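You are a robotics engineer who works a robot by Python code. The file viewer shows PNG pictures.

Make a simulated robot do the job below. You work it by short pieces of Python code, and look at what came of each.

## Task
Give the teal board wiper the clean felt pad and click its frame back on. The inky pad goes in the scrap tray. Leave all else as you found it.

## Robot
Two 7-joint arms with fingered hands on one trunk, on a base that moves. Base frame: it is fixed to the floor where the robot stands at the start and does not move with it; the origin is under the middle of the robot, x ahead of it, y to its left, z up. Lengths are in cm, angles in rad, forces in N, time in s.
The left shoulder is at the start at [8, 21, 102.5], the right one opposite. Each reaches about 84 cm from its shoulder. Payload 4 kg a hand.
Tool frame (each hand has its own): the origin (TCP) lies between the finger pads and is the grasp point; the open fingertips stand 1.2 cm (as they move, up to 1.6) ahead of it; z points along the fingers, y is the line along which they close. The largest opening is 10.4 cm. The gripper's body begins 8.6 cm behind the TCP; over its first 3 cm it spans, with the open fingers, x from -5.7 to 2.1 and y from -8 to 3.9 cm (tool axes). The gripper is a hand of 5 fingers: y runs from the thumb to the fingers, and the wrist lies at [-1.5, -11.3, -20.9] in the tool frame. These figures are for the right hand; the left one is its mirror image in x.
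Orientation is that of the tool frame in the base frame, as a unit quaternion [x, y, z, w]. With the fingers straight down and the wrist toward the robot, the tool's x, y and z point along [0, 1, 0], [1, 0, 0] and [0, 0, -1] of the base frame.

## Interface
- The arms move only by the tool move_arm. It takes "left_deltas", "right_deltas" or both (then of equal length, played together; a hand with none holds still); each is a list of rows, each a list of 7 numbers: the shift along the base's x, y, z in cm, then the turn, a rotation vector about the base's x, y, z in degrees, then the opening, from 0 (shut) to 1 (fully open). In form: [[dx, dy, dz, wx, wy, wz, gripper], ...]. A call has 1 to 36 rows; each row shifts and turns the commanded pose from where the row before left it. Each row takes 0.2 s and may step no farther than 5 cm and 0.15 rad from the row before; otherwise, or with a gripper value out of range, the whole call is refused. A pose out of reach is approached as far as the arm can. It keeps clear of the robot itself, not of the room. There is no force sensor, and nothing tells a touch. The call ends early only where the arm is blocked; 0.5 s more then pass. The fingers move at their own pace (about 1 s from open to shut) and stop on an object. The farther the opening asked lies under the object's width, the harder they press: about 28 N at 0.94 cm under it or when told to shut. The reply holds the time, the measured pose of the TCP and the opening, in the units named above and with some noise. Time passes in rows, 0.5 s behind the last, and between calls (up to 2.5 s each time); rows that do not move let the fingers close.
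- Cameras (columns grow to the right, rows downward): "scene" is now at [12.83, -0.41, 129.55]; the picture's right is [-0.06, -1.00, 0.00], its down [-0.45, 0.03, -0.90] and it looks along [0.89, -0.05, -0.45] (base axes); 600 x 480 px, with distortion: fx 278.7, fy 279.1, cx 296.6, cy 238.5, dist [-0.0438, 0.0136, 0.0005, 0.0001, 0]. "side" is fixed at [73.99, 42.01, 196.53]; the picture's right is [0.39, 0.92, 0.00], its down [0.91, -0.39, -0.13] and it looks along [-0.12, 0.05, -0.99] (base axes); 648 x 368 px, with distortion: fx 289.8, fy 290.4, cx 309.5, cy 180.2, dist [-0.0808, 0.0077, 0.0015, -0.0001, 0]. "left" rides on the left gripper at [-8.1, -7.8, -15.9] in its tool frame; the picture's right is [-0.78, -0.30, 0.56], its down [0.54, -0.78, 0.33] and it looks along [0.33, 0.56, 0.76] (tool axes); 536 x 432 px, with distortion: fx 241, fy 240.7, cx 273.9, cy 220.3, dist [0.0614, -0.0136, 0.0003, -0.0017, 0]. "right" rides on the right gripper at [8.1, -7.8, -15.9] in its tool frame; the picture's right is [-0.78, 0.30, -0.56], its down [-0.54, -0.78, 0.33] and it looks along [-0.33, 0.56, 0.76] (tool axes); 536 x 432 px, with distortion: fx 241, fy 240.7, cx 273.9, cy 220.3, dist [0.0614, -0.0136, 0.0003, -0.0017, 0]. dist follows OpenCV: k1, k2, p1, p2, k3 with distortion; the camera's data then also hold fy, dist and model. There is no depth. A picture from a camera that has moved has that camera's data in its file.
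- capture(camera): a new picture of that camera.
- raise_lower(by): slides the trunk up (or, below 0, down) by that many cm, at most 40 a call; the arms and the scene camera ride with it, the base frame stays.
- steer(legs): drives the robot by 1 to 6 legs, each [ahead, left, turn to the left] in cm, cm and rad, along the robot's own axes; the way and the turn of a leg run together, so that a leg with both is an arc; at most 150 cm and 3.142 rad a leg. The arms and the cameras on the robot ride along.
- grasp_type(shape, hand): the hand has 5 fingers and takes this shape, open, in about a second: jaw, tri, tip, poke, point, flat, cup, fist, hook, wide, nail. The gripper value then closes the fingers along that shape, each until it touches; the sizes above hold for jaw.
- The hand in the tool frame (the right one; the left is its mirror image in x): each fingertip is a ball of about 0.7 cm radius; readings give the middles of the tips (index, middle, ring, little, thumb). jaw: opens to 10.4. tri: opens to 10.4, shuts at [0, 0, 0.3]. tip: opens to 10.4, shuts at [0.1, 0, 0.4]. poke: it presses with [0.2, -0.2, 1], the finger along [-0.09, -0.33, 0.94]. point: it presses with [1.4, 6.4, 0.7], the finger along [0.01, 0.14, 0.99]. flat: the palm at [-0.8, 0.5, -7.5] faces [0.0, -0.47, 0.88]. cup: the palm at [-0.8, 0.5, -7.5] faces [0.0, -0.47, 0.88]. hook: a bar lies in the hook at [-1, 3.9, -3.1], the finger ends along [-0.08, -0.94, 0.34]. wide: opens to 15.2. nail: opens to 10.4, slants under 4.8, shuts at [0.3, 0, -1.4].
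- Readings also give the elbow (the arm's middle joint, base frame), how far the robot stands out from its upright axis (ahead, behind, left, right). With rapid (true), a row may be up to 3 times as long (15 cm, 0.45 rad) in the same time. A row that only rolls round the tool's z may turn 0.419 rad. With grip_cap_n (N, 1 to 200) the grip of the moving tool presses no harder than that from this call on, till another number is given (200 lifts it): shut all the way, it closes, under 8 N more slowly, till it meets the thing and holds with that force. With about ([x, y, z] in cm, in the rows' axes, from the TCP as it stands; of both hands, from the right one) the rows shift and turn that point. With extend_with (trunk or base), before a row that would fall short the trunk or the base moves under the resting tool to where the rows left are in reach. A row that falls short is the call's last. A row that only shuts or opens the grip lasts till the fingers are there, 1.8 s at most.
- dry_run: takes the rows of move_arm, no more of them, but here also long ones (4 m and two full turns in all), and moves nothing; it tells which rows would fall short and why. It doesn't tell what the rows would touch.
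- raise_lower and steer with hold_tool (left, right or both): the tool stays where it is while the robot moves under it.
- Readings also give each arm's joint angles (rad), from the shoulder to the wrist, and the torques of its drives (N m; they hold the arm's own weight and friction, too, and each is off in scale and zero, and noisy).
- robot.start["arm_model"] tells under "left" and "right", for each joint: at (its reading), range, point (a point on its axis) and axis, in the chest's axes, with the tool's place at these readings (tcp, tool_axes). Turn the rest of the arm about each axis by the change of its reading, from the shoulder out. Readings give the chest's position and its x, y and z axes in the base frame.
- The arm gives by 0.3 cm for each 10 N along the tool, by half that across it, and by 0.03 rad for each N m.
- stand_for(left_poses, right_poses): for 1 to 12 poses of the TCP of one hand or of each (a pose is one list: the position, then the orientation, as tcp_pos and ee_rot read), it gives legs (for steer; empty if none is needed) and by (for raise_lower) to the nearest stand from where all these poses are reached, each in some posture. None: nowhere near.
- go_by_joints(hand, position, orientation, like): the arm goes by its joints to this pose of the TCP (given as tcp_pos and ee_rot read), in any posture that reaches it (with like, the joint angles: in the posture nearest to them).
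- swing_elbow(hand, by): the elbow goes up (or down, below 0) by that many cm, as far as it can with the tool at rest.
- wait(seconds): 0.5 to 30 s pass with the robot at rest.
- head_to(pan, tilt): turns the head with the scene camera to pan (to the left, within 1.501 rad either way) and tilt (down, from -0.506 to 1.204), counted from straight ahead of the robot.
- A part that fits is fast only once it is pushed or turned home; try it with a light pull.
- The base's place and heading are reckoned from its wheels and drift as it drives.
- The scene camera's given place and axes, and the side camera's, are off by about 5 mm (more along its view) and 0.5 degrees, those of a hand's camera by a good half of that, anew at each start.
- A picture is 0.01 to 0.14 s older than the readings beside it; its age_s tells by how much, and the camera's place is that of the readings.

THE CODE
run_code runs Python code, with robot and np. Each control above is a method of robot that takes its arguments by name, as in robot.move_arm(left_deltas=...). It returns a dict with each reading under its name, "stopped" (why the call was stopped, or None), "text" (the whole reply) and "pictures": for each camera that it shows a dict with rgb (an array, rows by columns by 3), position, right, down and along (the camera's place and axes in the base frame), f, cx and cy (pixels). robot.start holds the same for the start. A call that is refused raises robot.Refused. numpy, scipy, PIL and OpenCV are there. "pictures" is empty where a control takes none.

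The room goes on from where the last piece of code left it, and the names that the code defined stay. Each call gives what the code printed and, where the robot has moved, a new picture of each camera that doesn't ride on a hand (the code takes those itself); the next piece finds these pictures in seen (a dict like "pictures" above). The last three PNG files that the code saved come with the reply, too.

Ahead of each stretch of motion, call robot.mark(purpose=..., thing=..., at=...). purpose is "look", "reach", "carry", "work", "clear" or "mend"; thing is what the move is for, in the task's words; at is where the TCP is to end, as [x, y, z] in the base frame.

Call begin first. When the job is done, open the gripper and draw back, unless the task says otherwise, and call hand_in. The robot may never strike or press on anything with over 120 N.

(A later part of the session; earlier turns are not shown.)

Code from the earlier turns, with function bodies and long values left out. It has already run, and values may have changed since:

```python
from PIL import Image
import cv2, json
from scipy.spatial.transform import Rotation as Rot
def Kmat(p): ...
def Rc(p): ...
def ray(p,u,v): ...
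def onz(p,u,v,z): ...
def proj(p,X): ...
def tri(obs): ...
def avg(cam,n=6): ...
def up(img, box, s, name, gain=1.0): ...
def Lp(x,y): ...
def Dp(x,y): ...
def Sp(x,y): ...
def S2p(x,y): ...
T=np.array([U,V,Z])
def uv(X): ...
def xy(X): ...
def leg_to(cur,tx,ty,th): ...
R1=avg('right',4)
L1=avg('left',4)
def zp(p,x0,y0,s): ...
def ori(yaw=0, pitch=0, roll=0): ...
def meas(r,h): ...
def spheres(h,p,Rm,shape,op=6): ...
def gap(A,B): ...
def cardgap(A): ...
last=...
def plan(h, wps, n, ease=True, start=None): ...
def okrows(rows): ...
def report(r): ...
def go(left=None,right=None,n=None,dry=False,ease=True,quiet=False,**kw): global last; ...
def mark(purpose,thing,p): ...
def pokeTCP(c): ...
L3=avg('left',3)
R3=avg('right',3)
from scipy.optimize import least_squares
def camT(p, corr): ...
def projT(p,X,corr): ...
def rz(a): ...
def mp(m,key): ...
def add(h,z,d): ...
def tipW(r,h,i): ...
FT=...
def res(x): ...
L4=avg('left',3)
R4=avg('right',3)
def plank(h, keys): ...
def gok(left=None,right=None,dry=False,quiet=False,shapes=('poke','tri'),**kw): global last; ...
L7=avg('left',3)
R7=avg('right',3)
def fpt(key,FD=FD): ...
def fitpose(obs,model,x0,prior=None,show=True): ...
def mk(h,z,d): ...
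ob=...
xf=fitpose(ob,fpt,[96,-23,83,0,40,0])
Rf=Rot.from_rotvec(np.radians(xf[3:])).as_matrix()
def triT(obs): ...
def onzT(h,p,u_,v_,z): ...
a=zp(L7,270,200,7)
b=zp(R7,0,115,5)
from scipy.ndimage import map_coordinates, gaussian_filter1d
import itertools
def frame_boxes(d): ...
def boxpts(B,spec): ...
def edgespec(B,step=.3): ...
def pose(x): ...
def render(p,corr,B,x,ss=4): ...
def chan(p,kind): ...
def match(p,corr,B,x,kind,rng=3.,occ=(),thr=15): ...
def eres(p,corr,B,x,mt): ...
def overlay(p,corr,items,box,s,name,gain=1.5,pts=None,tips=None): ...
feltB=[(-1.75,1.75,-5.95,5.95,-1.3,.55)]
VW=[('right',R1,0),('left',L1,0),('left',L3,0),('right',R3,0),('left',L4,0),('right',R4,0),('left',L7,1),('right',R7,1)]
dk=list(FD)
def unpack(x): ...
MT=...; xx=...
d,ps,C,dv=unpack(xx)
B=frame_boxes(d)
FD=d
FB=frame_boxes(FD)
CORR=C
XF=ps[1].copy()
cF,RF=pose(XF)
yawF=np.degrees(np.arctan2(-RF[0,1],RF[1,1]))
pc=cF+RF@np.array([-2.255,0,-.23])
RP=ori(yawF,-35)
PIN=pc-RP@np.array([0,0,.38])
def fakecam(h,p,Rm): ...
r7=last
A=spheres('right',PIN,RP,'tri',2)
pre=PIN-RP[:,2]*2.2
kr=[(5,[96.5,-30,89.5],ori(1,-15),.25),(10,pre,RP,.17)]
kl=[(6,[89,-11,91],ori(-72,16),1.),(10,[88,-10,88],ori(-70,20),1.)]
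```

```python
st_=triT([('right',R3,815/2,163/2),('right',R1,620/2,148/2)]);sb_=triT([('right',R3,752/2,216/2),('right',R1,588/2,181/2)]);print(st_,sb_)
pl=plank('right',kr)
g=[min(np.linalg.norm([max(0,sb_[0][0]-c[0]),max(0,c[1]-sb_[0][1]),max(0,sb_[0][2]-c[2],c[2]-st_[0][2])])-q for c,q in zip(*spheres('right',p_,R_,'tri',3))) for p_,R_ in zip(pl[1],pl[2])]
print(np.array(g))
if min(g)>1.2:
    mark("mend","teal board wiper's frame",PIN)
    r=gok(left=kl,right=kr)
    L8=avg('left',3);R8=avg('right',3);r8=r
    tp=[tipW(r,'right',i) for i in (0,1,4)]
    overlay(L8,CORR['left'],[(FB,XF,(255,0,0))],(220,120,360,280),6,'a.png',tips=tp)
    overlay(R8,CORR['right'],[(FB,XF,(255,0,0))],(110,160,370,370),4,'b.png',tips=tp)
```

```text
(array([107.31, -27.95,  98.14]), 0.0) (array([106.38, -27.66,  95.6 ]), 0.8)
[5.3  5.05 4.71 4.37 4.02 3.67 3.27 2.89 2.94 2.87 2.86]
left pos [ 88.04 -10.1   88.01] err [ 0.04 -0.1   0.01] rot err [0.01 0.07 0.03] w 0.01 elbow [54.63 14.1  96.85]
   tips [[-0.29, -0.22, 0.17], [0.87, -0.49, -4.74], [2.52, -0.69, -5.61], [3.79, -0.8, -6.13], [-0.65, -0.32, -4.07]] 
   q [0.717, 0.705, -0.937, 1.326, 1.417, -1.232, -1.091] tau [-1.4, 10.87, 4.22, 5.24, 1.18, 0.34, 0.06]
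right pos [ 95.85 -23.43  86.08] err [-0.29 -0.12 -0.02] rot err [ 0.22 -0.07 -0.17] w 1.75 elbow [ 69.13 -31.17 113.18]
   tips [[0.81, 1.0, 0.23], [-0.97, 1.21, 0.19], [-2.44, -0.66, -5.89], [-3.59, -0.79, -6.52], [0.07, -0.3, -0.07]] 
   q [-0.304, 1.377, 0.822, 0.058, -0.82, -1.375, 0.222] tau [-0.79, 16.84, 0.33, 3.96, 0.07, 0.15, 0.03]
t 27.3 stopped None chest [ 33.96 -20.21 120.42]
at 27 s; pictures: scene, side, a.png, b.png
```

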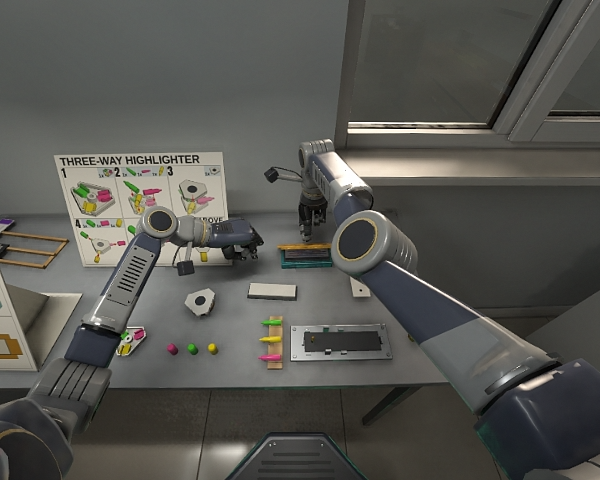

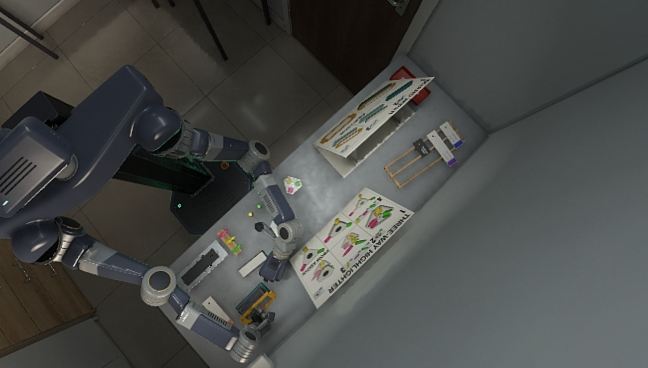

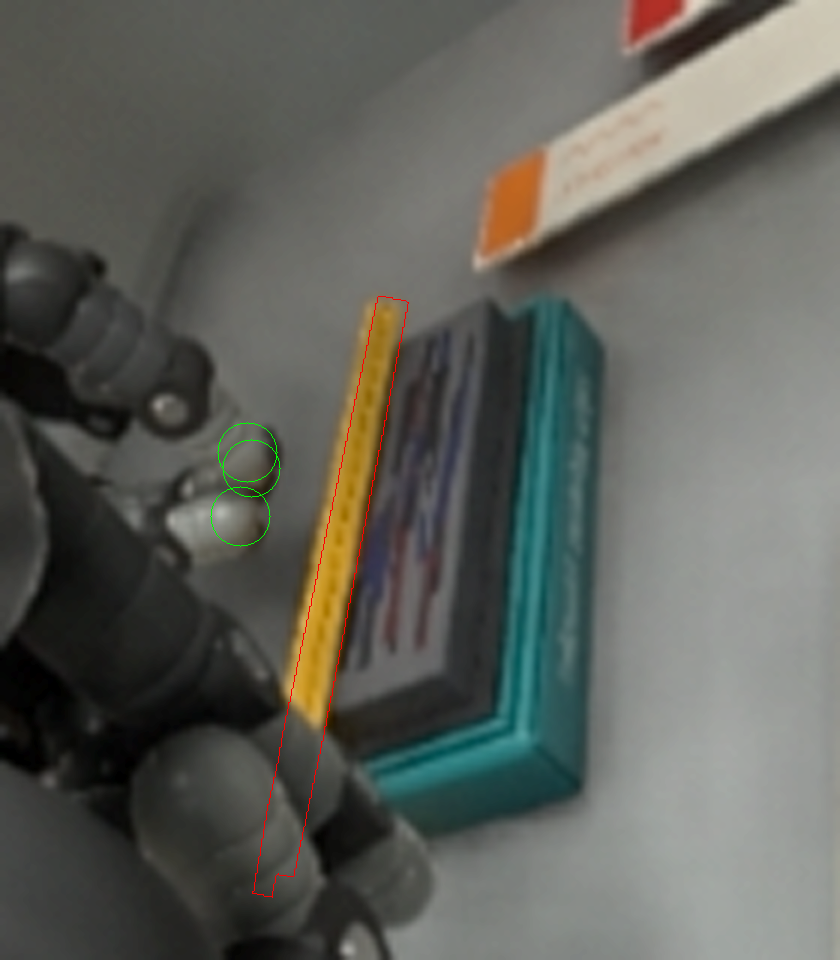

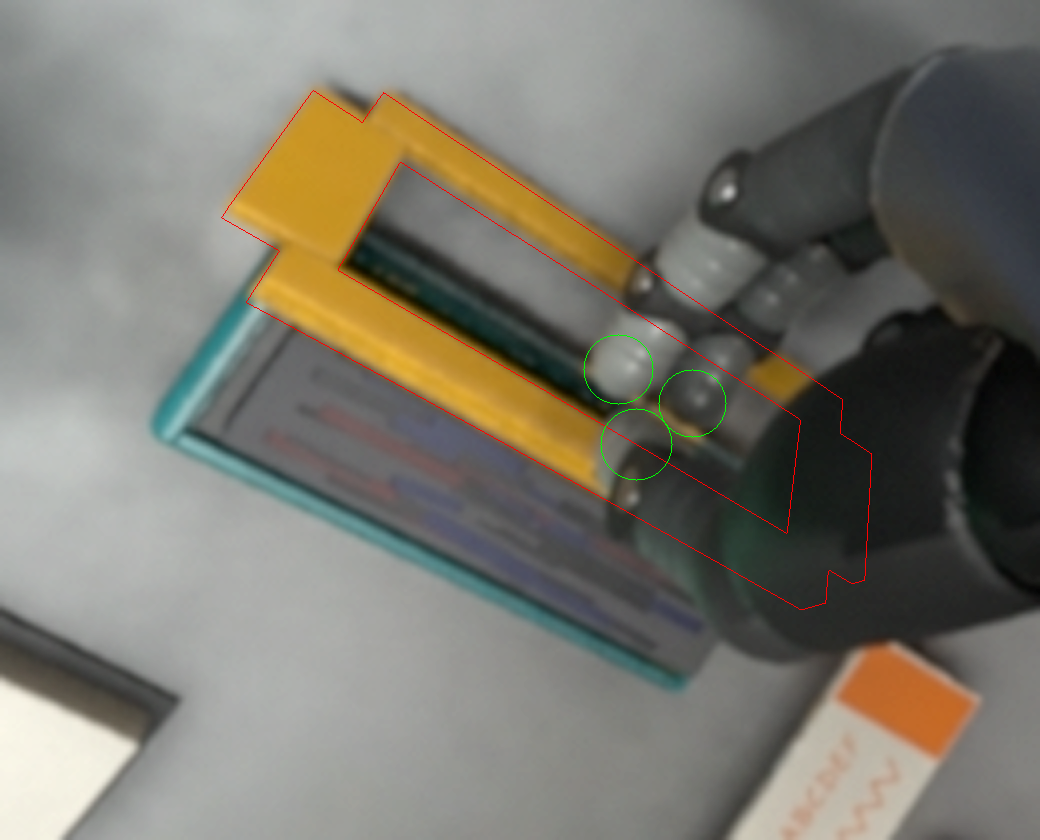

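```python
def efit(views,B,x0,kind,rngs=(4,2.5,2),prior=(1,1,1,5,5,5),occ=(),thr=15,show=True):
    x=np.array(x0,float)
    for rng in rngs:
        MT=[match(p,CORR[h],B,x,kind,rng,occ=occ,thr=thr) for h,p in views]
        def f(y):
            e=np.concatenate([eres(p,CORR[h],B,y,m) for (h,p),m in zip(views,MT)])
            return np.r_[np.sign(e)*np.sqrt(np.log1p((e/.5)**2))*.5,(y-np.array(x0))/np.array(prior)]
        s=least_squares(f,x);x=s.x
    if show: print('fit',x,'n',[len(m) for m in MT],'med',[round(float(np.median(np.abs(eres(p,CORR[h],B,x,m)))),2) if len(m) else None for (h,p),m in zip(views,MT)],'sd',np.sqrt(np.diag(np.linalg.inv(s.jac.T@s.jac))))
    return x,MT
x8,_=efit([('right',R8)],FB,XF,'yellow');x8b,_=efit([('right',R8),('left',L8)],FB,XF,'yellow')
r=gok(right=[(3,pre+RP[:,2]*.4,RP,.27)])
```

```text
fit [ 96.55 -23.27  82.78  -0.88  43.82   1.82] n [163] med [0.19] sd [0.03 0.01 0.19 0.6  0.89 0.2 ]
fit [ 96.54 -23.26  82.63  -0.99  44.16   1.89] n [166, 285] med [0.2, 0.23] sd [0.01 0.01 0.02 0.17 0.22 0.19]
left pos [ 88.06 -10.09  88.01] err [ 0.06 -0.09  0.01] rot err [0.01 0.07 0.03] w 0.01 elbow [54.44 14.43 96.59]
   tips [[-0.29, -0.22, 0.17], [0.87, -0.49, -4.74], [2.52, -0.69, -5.61], [3.79, -0.8, -6.13], [-0.65, -0.32, -4.07]] 
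   q [0.717, 0.705, -0.937, 1.325, 1.417, -1.232, -1.091] tau [-1.32, 10.42, 4.03, 5.34, 1.09, 0.51, 0.05]
right pos [ 95.71 -23.31  85.76] err [-0.2   0.   -0.01] rot err [ 0.33 -0.17 -0.04] w 2.94 elbow [ 68.59 -30.85 112.74]
   tips [[0.89, 2.12, 0.44], [-0.93, 2.2, 0.39], [-2.47, -0.71, -5.66], [-3.57, -0.86, -6.19], [-0.04, -2.21, 0.35]] 
   q [-0.314, 1.363, 0.824, 0.082, -0.817, -1.377, 0.215] tau [0.06, 17.35, 0.17, 3.87, 0.02, 0.11, 0.03]
t 28.9 stopped None chest [ 33.99 -20.23 120.42]
at 29 s; pictures: scene, side
```

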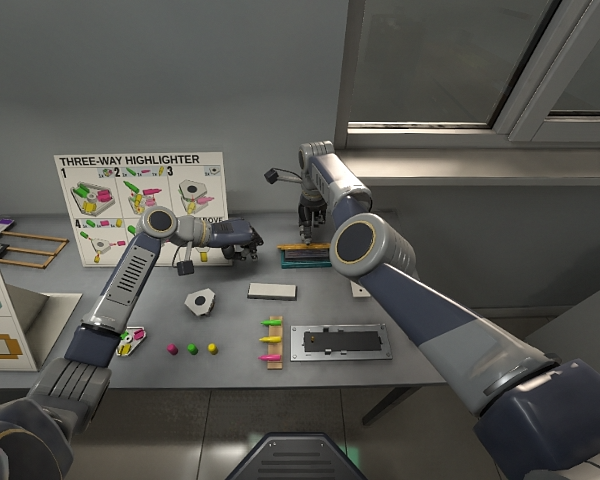

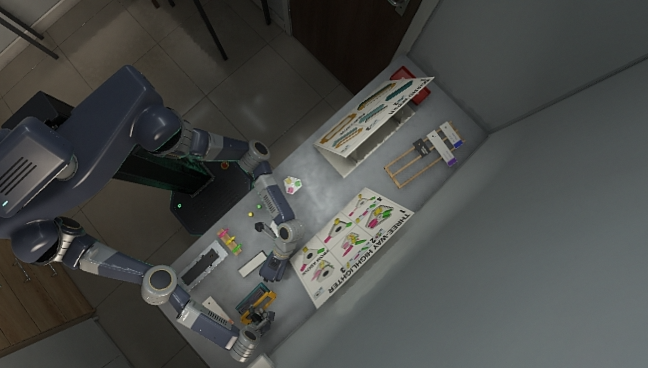

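```python
XF=x8b;cF,RF=pose(XF)
pc=cF+RF@np.array([-2.255,0,-.23]);PIN=pc-RP@np.array([0,0,.38]);print(PIN)
r=gok(right=[(4,PIN+[.2,0,0],RP,.27)])
tp=[tipW(r,'right',i) for i in (0,1,4)];print([RF.T@(t-cF) for t in tp])
L9=avg('left',2);R9=avg('right',2)
x9,_=efit([('right',R9),('left',L9)],FB,XF,'yellow')
c9,R9_=pose(x9);print([R9_.T@(t-c9) for t in tp])
overlay(L9,CORR['left'],[(FB,x9,(255,0,0))],(235,155,335,265),8,'a.png',tips=tp)
overlay(R9,CORR['right'],[(FB,x9,(255,0,0))],(110,160,370,370),4,'b.png',tips=tp)
```

```text
[ 94.98 -23.32  84.35]
left pos [ 88.05 -10.07  88.01] err [ 0.05 -0.07  0.01] rot err [0.01 0.07 0.03] w 0.01 elbow [54.44 14.43 96.59]
   tips [[-0.29, -0.22, 0.17], [0.87, -0.49, -4.74], [2.52, -0.69, -5.61], [3.79, -0.8, -6.13], [-0.65, -0.32, -4.07]] 
   q [0.717, 0.705, -0.937, 1.325, 1.417, -1.232, -1.091] tau [-1.21, 10.39, 3.85, 5.44, 1.12, 0.49, 0.05]
right pos [ 95.   -23.38  84.43] err [-0.18 -0.07  0.08] rot err [ 0.27 -0.21  0.08] w 2.94 elbow [ 67.84 -29.78 110.93]
   tips [[0.89, 2.12, 0.44], [-0.93, 2.2, 0.39], [-2.47, -0.71, -5.66], [-3.57, -0.86, -6.19], [-0.04, -2.21, 0.35]] 
   q [-0.36, 1.3, 0.831, 0.19, -0.803, -1.389, 0.176] tau [0.37, 17.51, -0.51, 3.79, -0.05, 0.08, 0.1]
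t 30.2 stopped None chest [ 33.97 -20.23 120.42]
[array([-0.2 ,  0.84,  0.13]), array([-0.11, -0.98,  0.19]), array([-4.48, -0.12, -0.49])]
fit [ 96.46 -23.4   82.69  -0.9   44.08   2.05] n [172, 237] med [0.24, 0.26] sd [0.01 0.01 0.02 0.18 0.23 0.17]
[array([-0.1 ,  0.97,  0.14]), array([-0.02, -0.85,  0.2 ]), array([-4.38,  0.02, -0.47])]
at 30 s; pictures: scene, side, a.png, b.png
```

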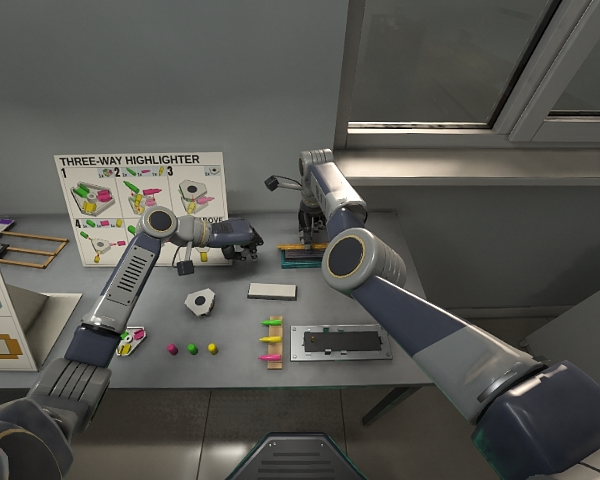

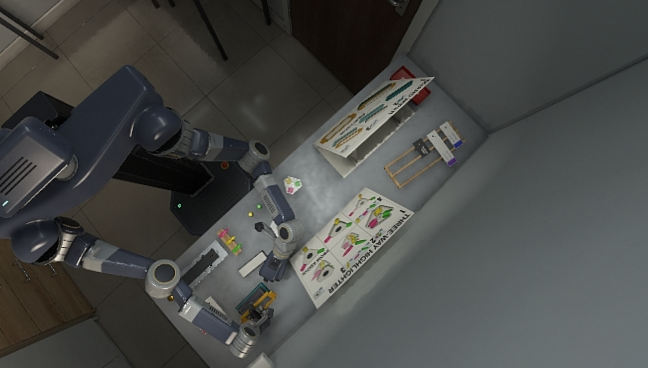

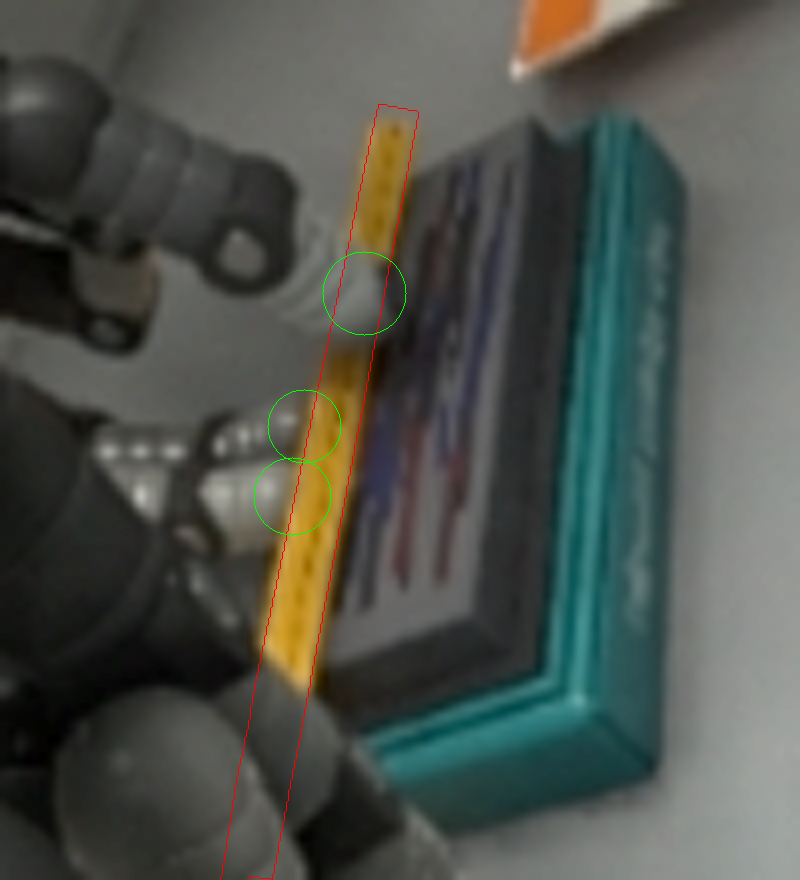

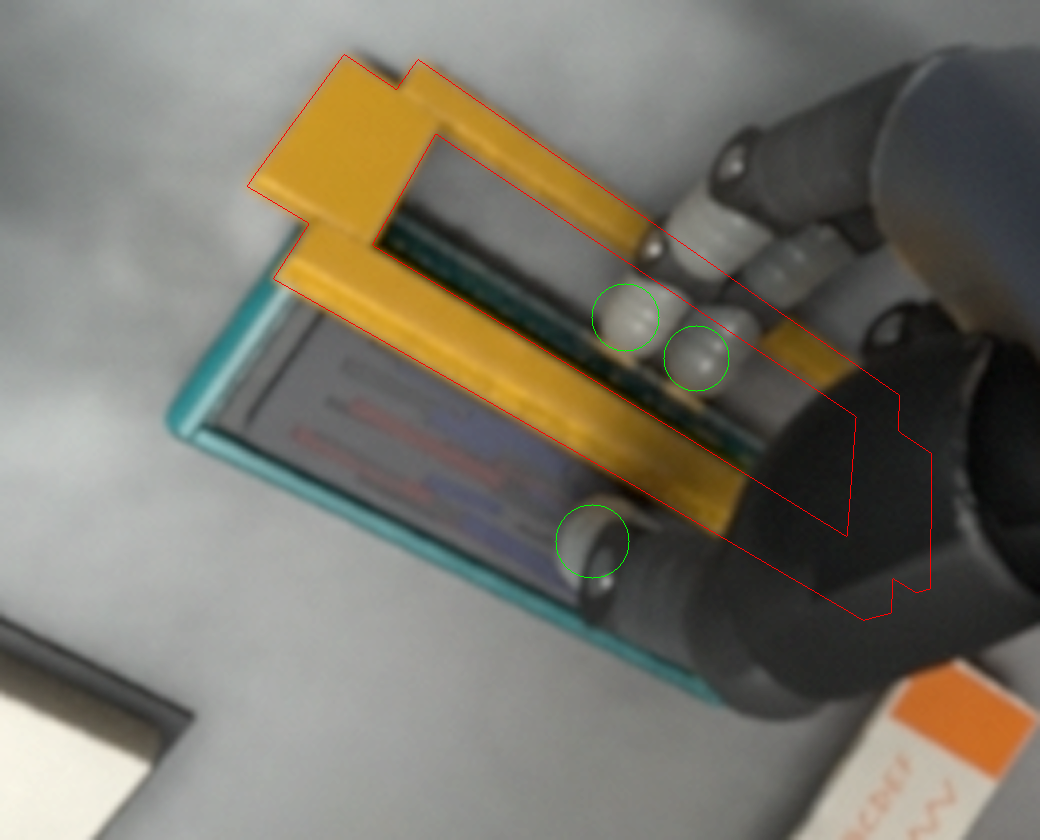

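```python
P1=PIN+[.17,0,0]+RP[:,2]*.13
r=gok(right=[(1,P1,RP,.27),(2,P1,RP,0.),(3,P1,RP,0.)],grip_cap_n=4)
def look_frame(x0,views=('right','left'),tipsof='right',rb=(110,160,370,370),lb=(235,155,335,265),rngs=(4,2.5,2),prior=(1,1,1,5,5,5),occ=()):
    global LL,RRp
    ps={h:avg(h,2) for h in views};LL=ps.get('left');RRp=ps.get('right')
    x,_=efit(list(ps.items()),FB,x0,'yellow',rngs=rngs,prior=prior,occ=occ);c,Rm=pose(x)
    tp=[tipW(last,tipsof,i) for i in (0,1,4)];print('tips in frame',[Rm.T@(t-c) for t in tp])
    if LL is not None: overlay(LL,CORR['left'],[(FB,x,(255,0,0))],lb,int(900/(lb[3]-lb[1])),'a.png',tips=tp)
    overlay(RRp,CORR['right'],[(FB,x,(255,0,0))],rb,4,'b.png',tips=tp)
    return x
x10=look_frame(x9)
```

```text
left pos [ 88.05 -10.08  88.01] err [ 0.05 -0.08  0.01] rot err [0.01 0.07 0.03] w 0.01 elbow [54.44 14.43 96.59]
   tips [[-0.29, -0.22, 0.17], [0.87, -0.49, -4.74], [2.52, -0.69, -5.61], [3.79, -0.8, -6.13], [-0.65, -0.32, -4.07]] 
   q [0.717, 0.705, -0.937, 1.325, 1.417, -1.232, -1.091] tau [-1.21, 10.55, 3.95, 5.17, 1.11, 0.45, 0.03]
right pos [ 95.02 -23.5   84.22] err [-0.05 -0.18 -0.03] rot err [ 0.21 -0.12  0.1 ] w 0.53 elbow [ 67.45 -29.77 110.85]
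   tips [[0.76, 0.87, 0.35], [-0.8, 0.81, 0.37], [-2.44, -0.74, -5.87], [-3.52, -0.75, -6.56], [0.0, -1.31, 0.32]] 
   q [-0.365, 1.293, 0.831, 0.208, -0.801, -1.393, 0.169] tau [0.11, 16.79, -0.46, 3.66, 0.01, 0.07, 0.03]
t 32.0 stopped None chest [ 33.97 -20.23 120.42]
fit [ 96.41 -23.29  82.58  -1.01  44.53   0.97] n [105, 239] med [0.13, 0.26] sd [0.02 0.01 0.03 0.18 0.28 0.22]
tips in frame [array([-1.24,  0.59, -0.  ]), array([-1.26, -0.97, -0.03]), array([-3.38, -0.22, -0.34])]
at 32 s; pictures: scene, side, a.png, b.png
```

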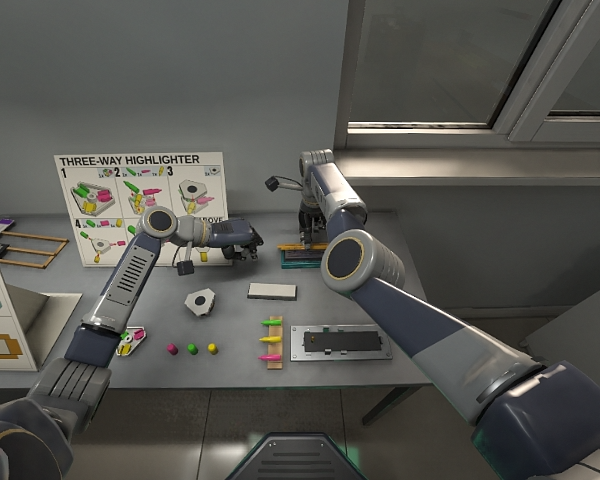

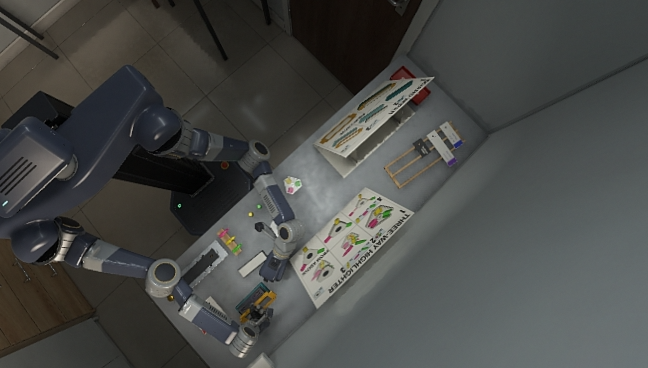

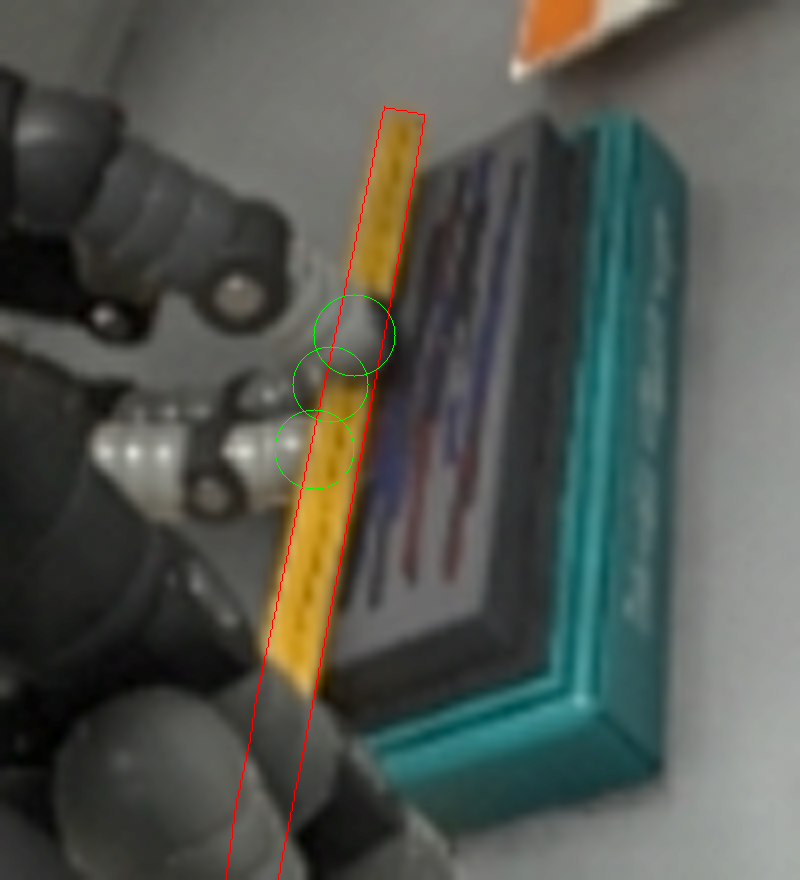

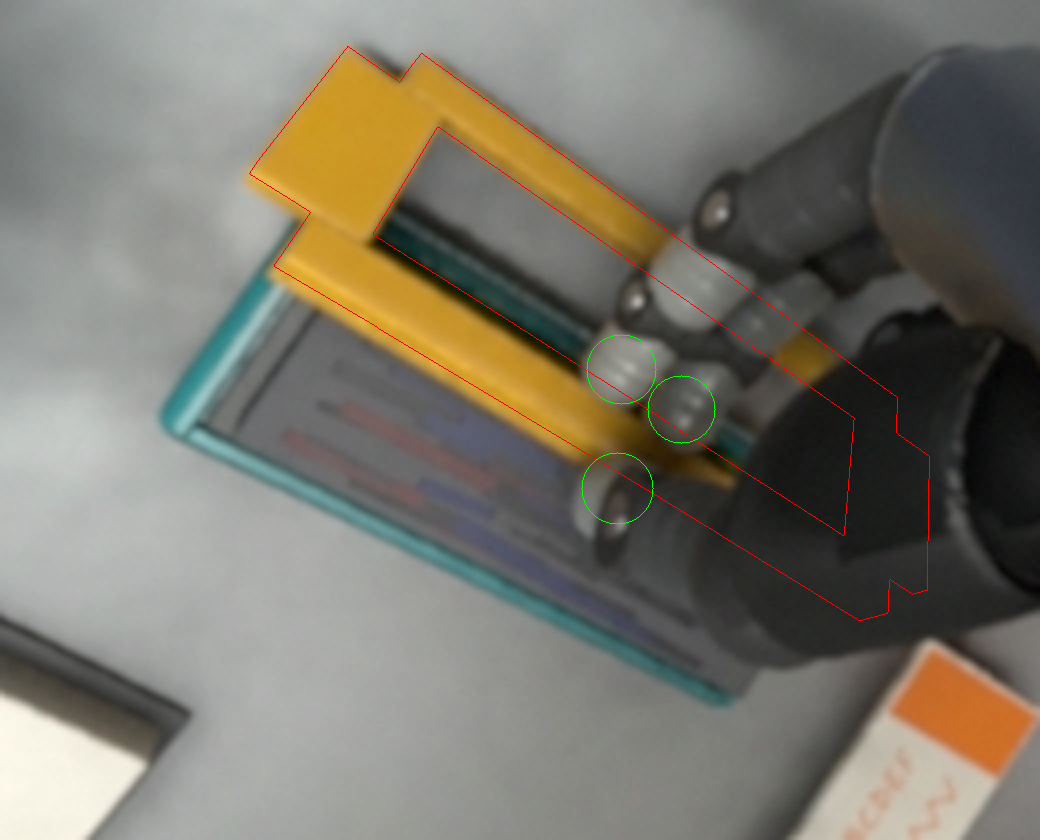

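```python
def inhand(x,r,h='right'):
    p,Rm=meas(r,h);c,Ro=pose(x);return Rm.T@(c-p),Rm.T@Ro
def world(ih,p,Rm): return np.r_[p+Rm@ih[0],Rot.from_matrix(Rm@ih[1]).as_rotvec(degrees=True)]
IH=inhand(x10,last)
mark("mend","teal board wiper's frame",[99.2,-23.3,81.4])
r=gok(right=[(3,[95.5,-23.35,85.2],ori(2,-28),0.),(7,[98.2,-23.35,85.],ori(1.5,-10),0.),(10,[99.3,-23.35,83.],ori(1,0),0.)])
x11=look_frame(world(IH,*meas(r,'right')),rngs=(7,5,3,2),prior=(1,1,1,10,10,10),lb=(200,130,335,265))
```

```text
left pos [ 88.06 -10.07  88.  ] err [ 0.06 -0.07  0.  ] rot err [0.01 0.07 0.03] w 0.01 elbow [54.81 14.42 96.78]
   tips [[-0.29, -0.22, 0.17], [0.87, -0.49, -4.74], [2.52, -0.69, -5.61], [3.79, -0.8, -6.13], [-0.65, -0.32, -4.07]] 
   q [0.717, 0.705, -0.937, 1.321, 1.417, -1.232, -1.093] tau [-1.14, 10.55, 4.16, 5.52, 1.07, 0.46, 0.05]
right pos [ 98.95 -23.4   83.16] err [-0.35 -0.05  0.16] rot err [-0.23  0.12 -0.07] w 0.46 elbow [ 57.72 -24.72 100.78]
   tips [[0.76, 0.87, 0.35], [-0.97, 0.71, 0.34], [-2.48, -0.65, -6.13], [-3.59, -0.51, -6.81], [0.0, -1.31, 0.32]] 
   q [-0.731, 0.902, 0.888, 0.97, -0.672, -0.983, 0.023] tau [0.24, 13.94, -2.72, 5.39, -0.01, 0.75, 0.04]
t 34.5 stopped None chest [ 33.97 -20.18 120.46]
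fit [100.98 -23.51  82.71   0.19   5.35  -3.94] n [155, 58] med [0.21, 0.58] sd [0.04 0.01 0.06 0.4  0.48 0.25]
tips in frame [array([-1.24,  0.8 , -0.02]), array([-1.26, -0.94, -0.  ]), array([-3.34, -0.14, -0.18])]
at 35 s; pictures: scene, side, a.png, b.png
```

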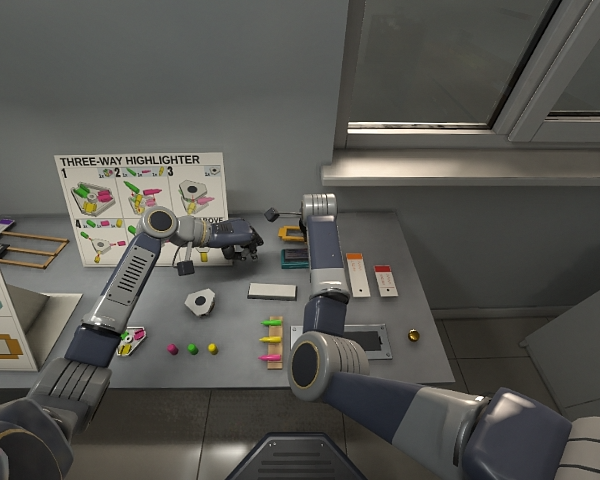

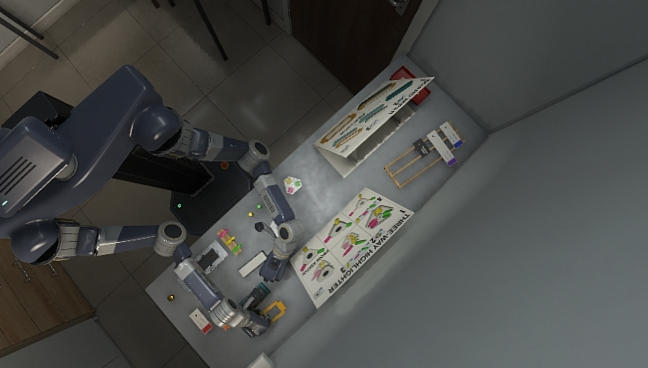

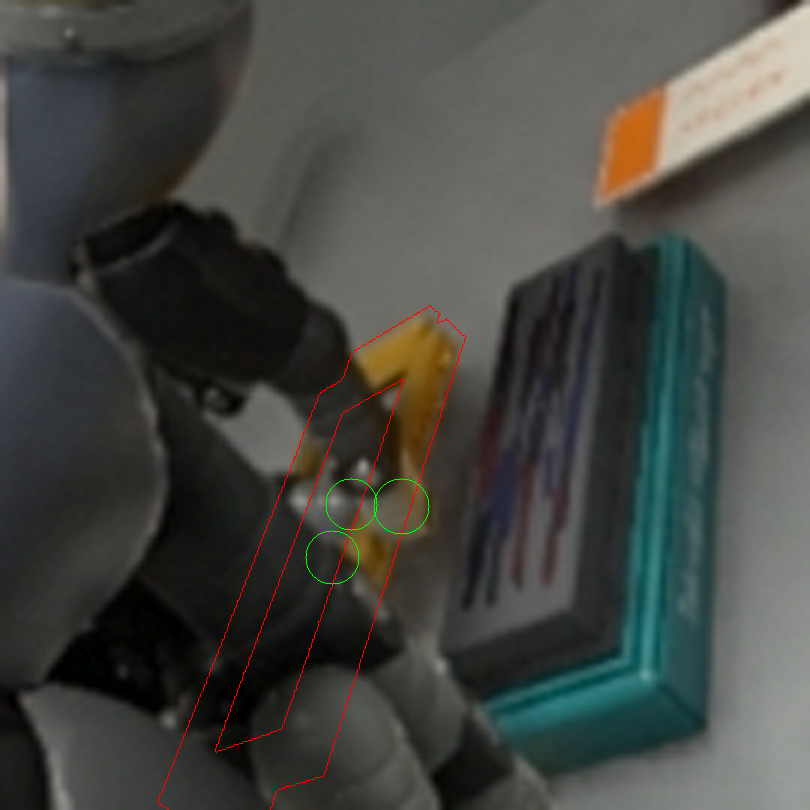

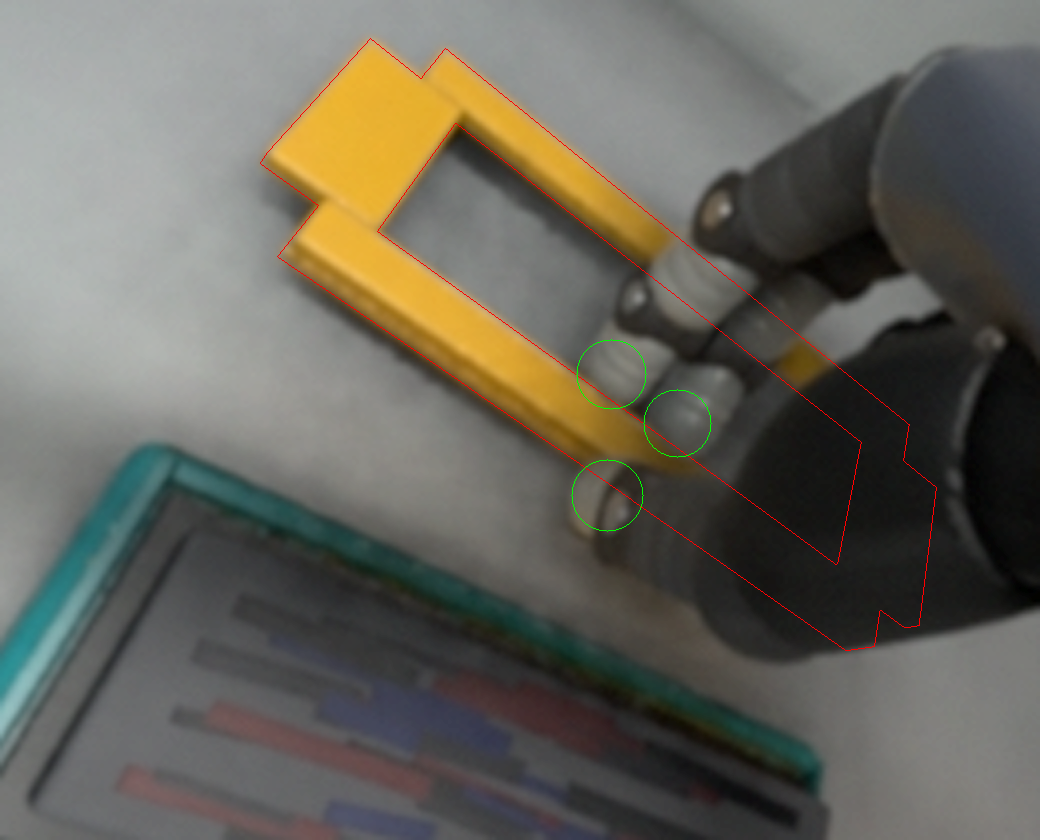

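```python
r=gok(right=[(4,[99.6,-23.3,81.4],ori(5.5,0),0.)],quiet=True);print(meas(r,'right')[0],r['right_gripper_width'],r['right_joint torques'])
mark("clear","teal board wiper's frame",[85,-41,89])
r=gok(right=[(1,[99.6,-23.3,81.4],ori(5.5,0),.2),(2,[99.6,-23.3,81.4],ori(5.5,0),.22),(5,[99.0,-24,86.5],ori(4,0),.25),(12,[85,-41,89],ori(0,0),.5)])
R12=avg('right',3);L12=avg('left',3)
x12,_=efit([('right',R12)],FB,[101.3,-23.5,80.95,0,0,1],'yellow',rngs=(7,4,2),prior=(1,1,.2,1,1,5))
up(R12['rgb'],(0,0,536,432),2,'a.png',1.4);up(L12['rgb'],(200,120,400,320),5,'b.png',1.6)
```

```text
[ 99.32 -23.39  81.39] 0.46 [0.11, 14.32, -2.68, 5.27, 0.15, 0.86, 0.0]
left pos [ 88.05 -10.1   88.01] err [ 0.05 -0.1   0.01] rot err [ 0.14  0.16 -0.12] w 0.01 elbow [54.81 14.42 96.78]
   tips [[-0.29, -0.22, 0.17], [0.87, -0.49, -4.74], [2.52, -0.69, -5.61], [3.79, -0.8, -6.13], [-0.65, -0.32, -4.07]] 
   q [0.716, 0.707, -0.937, 1.321, 1.419, -1.232, -1.093] tau [-1.26, 10.55, 4.01, 5.37, 1.08, 0.44, 0.06]
right pos [ 84.87 -41.08  88.95] err [-0.13 -0.08 -0.05] rot err [-0.25 -0.04  0.26] w 5.15 elbow [ 51.56 -28.74  94.87]
   tips [[0.91, 3.33, 0.37], [-0.98, 3.5, 0.33], [-2.43, -0.69, -5.62], [-3.64, -0.79, -6.17], [-0.1, -3.42, 0.27]] 
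   q [-0.808, 0.586, 1.115, 1.836, -0.279, -1.466, -0.475] tau [-0.27, 8.28, -2.57, 4.95, 0.38, 0.68, 0.04]
t 40.0 stopped None chest [ 33.92 -20.22 120.43]
fit [101.41 -23.08  80.72   0.3    0.88   1.16] n [232] med [0.21] sd [0.07 0.02 0.07 0.36 0.38 0.38]
at 40 s; pictures: scene, side, a.png, b.png
```

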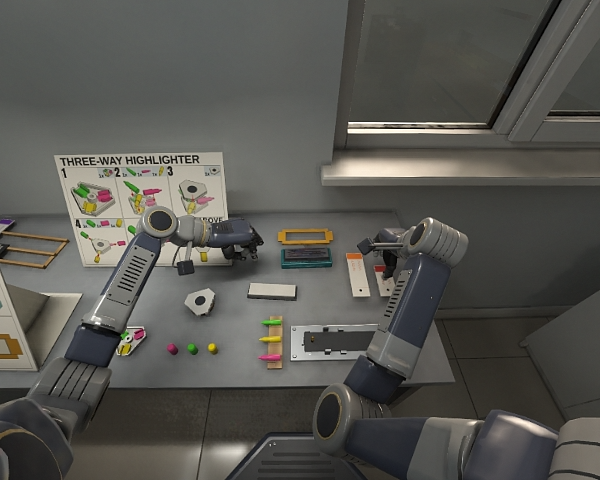

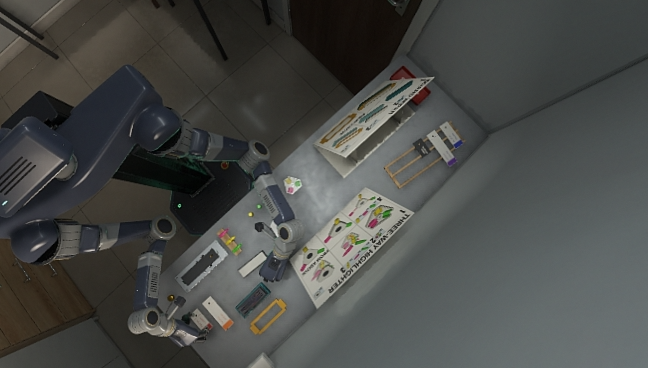

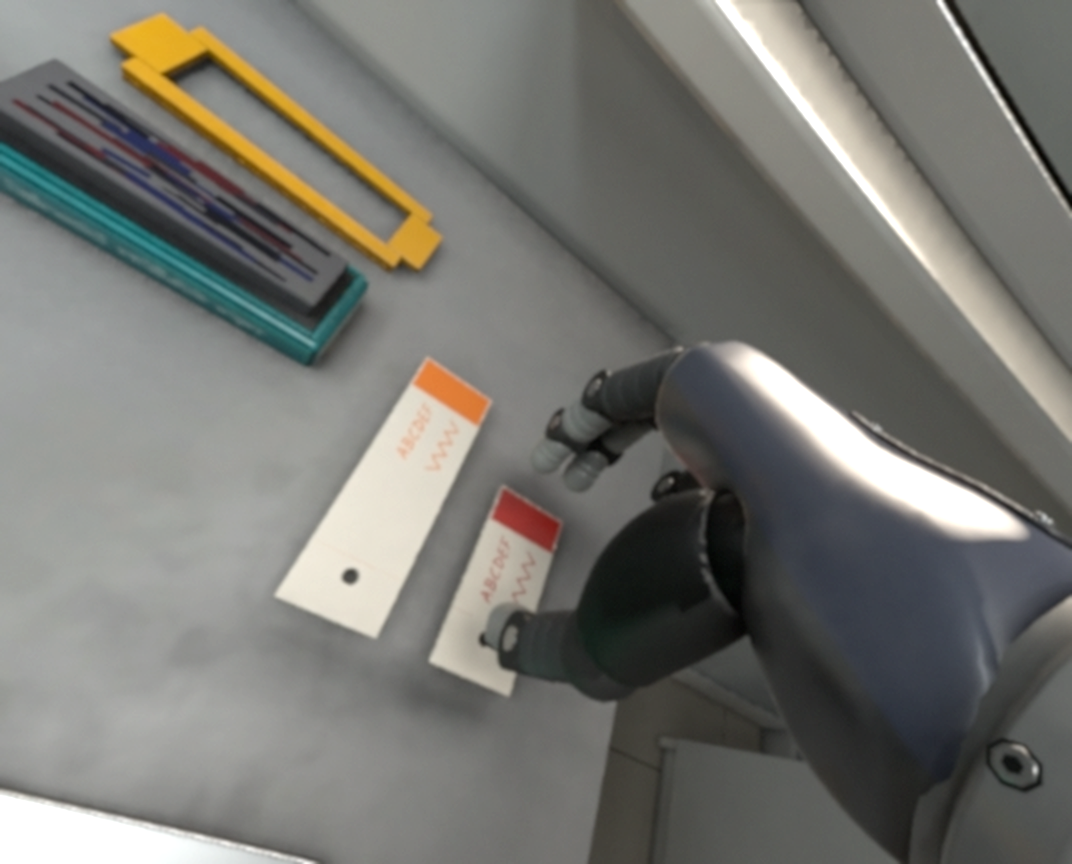

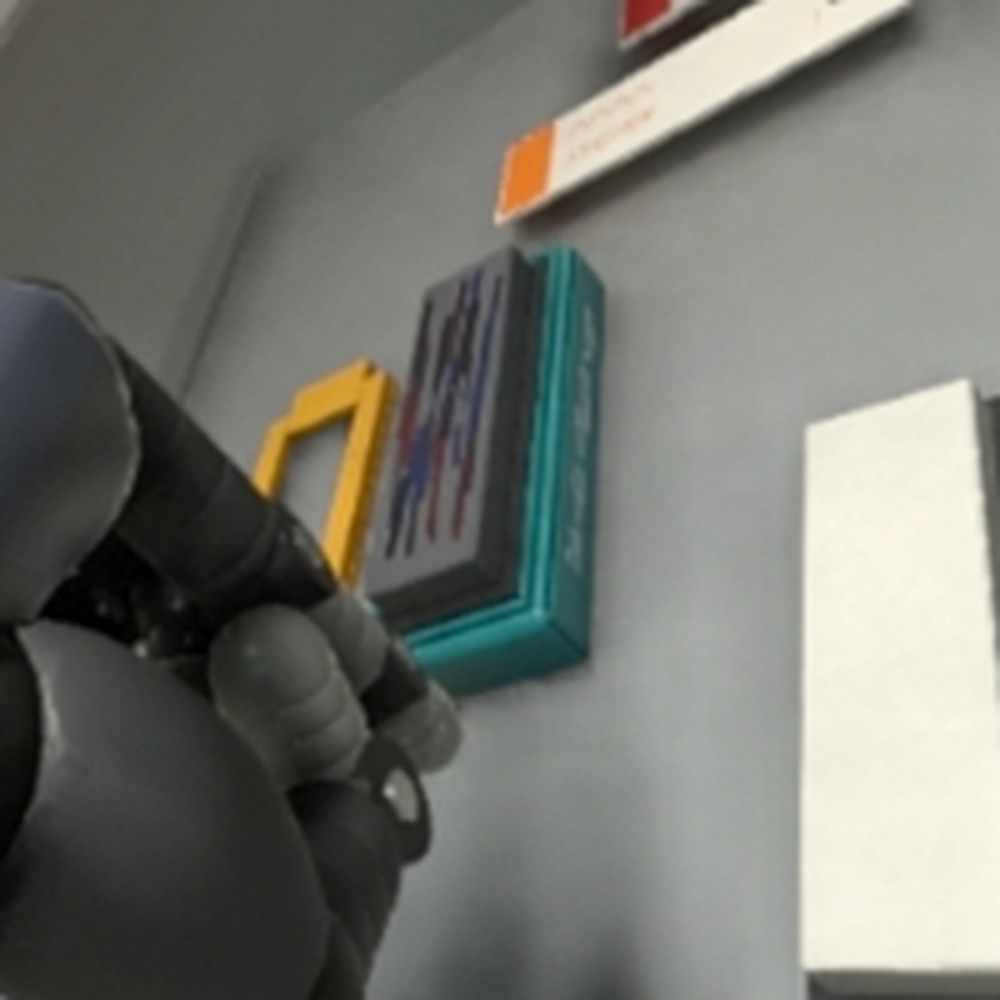

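```python
R11=RRp;L11=LL
def body_boxes(d):
    B=[(-d['b'],d['b'],-d['a'],d['a'],-d['h'],0),(-d['rb'],d['rb'],-d['ra'],d['ra'],0,d['rh'])]
    return B
BD=dict(a=6.93,b=2.74,h=2.15,ra=6.68,rb=2.52,rh=.35)
xb=np.array([92.8,-23.3,82.29,0,0,2.5])
xb,MT=efit([('left',L12),('right',R12),('right',R11)],body_boxes(BD),xb,'teal',rngs=(5,3,2),prior=(1,1,.1,.2,.2,5),thr=8)
FE=[(-1.66,1.66,-5.85,5.85,.15,1.3)];BK=[(-2.2,2.2,-6.4,6.4,0,.15)]
def wire(p,h,items,box,s,name,gain=1.6,tips=None):
    x0,y0,x1,y1=box;c=cv2.resize(p['rgb'][y0:y1,x0:x1],None,fx=s,fy=s,interpolation=cv2.INTER_CUBIC)
    c=np.ascontiguousarray((255*np.clip(c/255.*gain,0,1)**.85).astype(np.uint8))
    f=lambda q:np.round(((np.array(q)-[x0,y0]+.5)*s-.5)).astype(np.int32)
    for b,zs,x,col in items:
        cc,Rm=pose(x)
        for z in zs:
            cs=np.array([(b[0],b[2],z),(b[1],b[2],z),(b[1],b[3],z),(b[0],b[3],z),(b[0],b[2],z)])
            X=np.concatenate([np.linspace(cs[i],cs[i+1],8) for i in range(4)])@Rm.T+cc
            cv2.polylines(c,[f(projT(p,X,CORR[h]))],False,col,1)
    if tips is not None:
        for X in tips:
            d=np.linalg.norm(X-camT(p,CORR[h])[0]);cv2.circle(c,tuple(int(v) for v in f(projT(p,X,CORR[h])[0])),int(.7/d*p['f']*s),(0,255,0),1)
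    Image.fromarray(c).save(name)
BB=body_boxes(BD)
it=[(BB[0],(-2.15,0),xb,(255,255,0)),(BB[1],(.35,),xb,(255,0,0)),(FE[0],(1.3,),xb,(0,255,0))]
wire(L12,'left',it,(260,160,335,265),9,'a.png');wire(R12,'right',it,(0,20,195,190),6,'b.png');wire(R11,'right',it,(20,260,330,432),4,'c.png')
```

```text
fit [ 92.74 -23.33  82.36   0.02  -0.01   2.08] n [60, 39, 69] med [1.4, 0.14, 0.19] sd [0.01 0.01 0.03 0.18 0.2  0.12]
at 40 s; pictures: a.png, b.png, c.png
```

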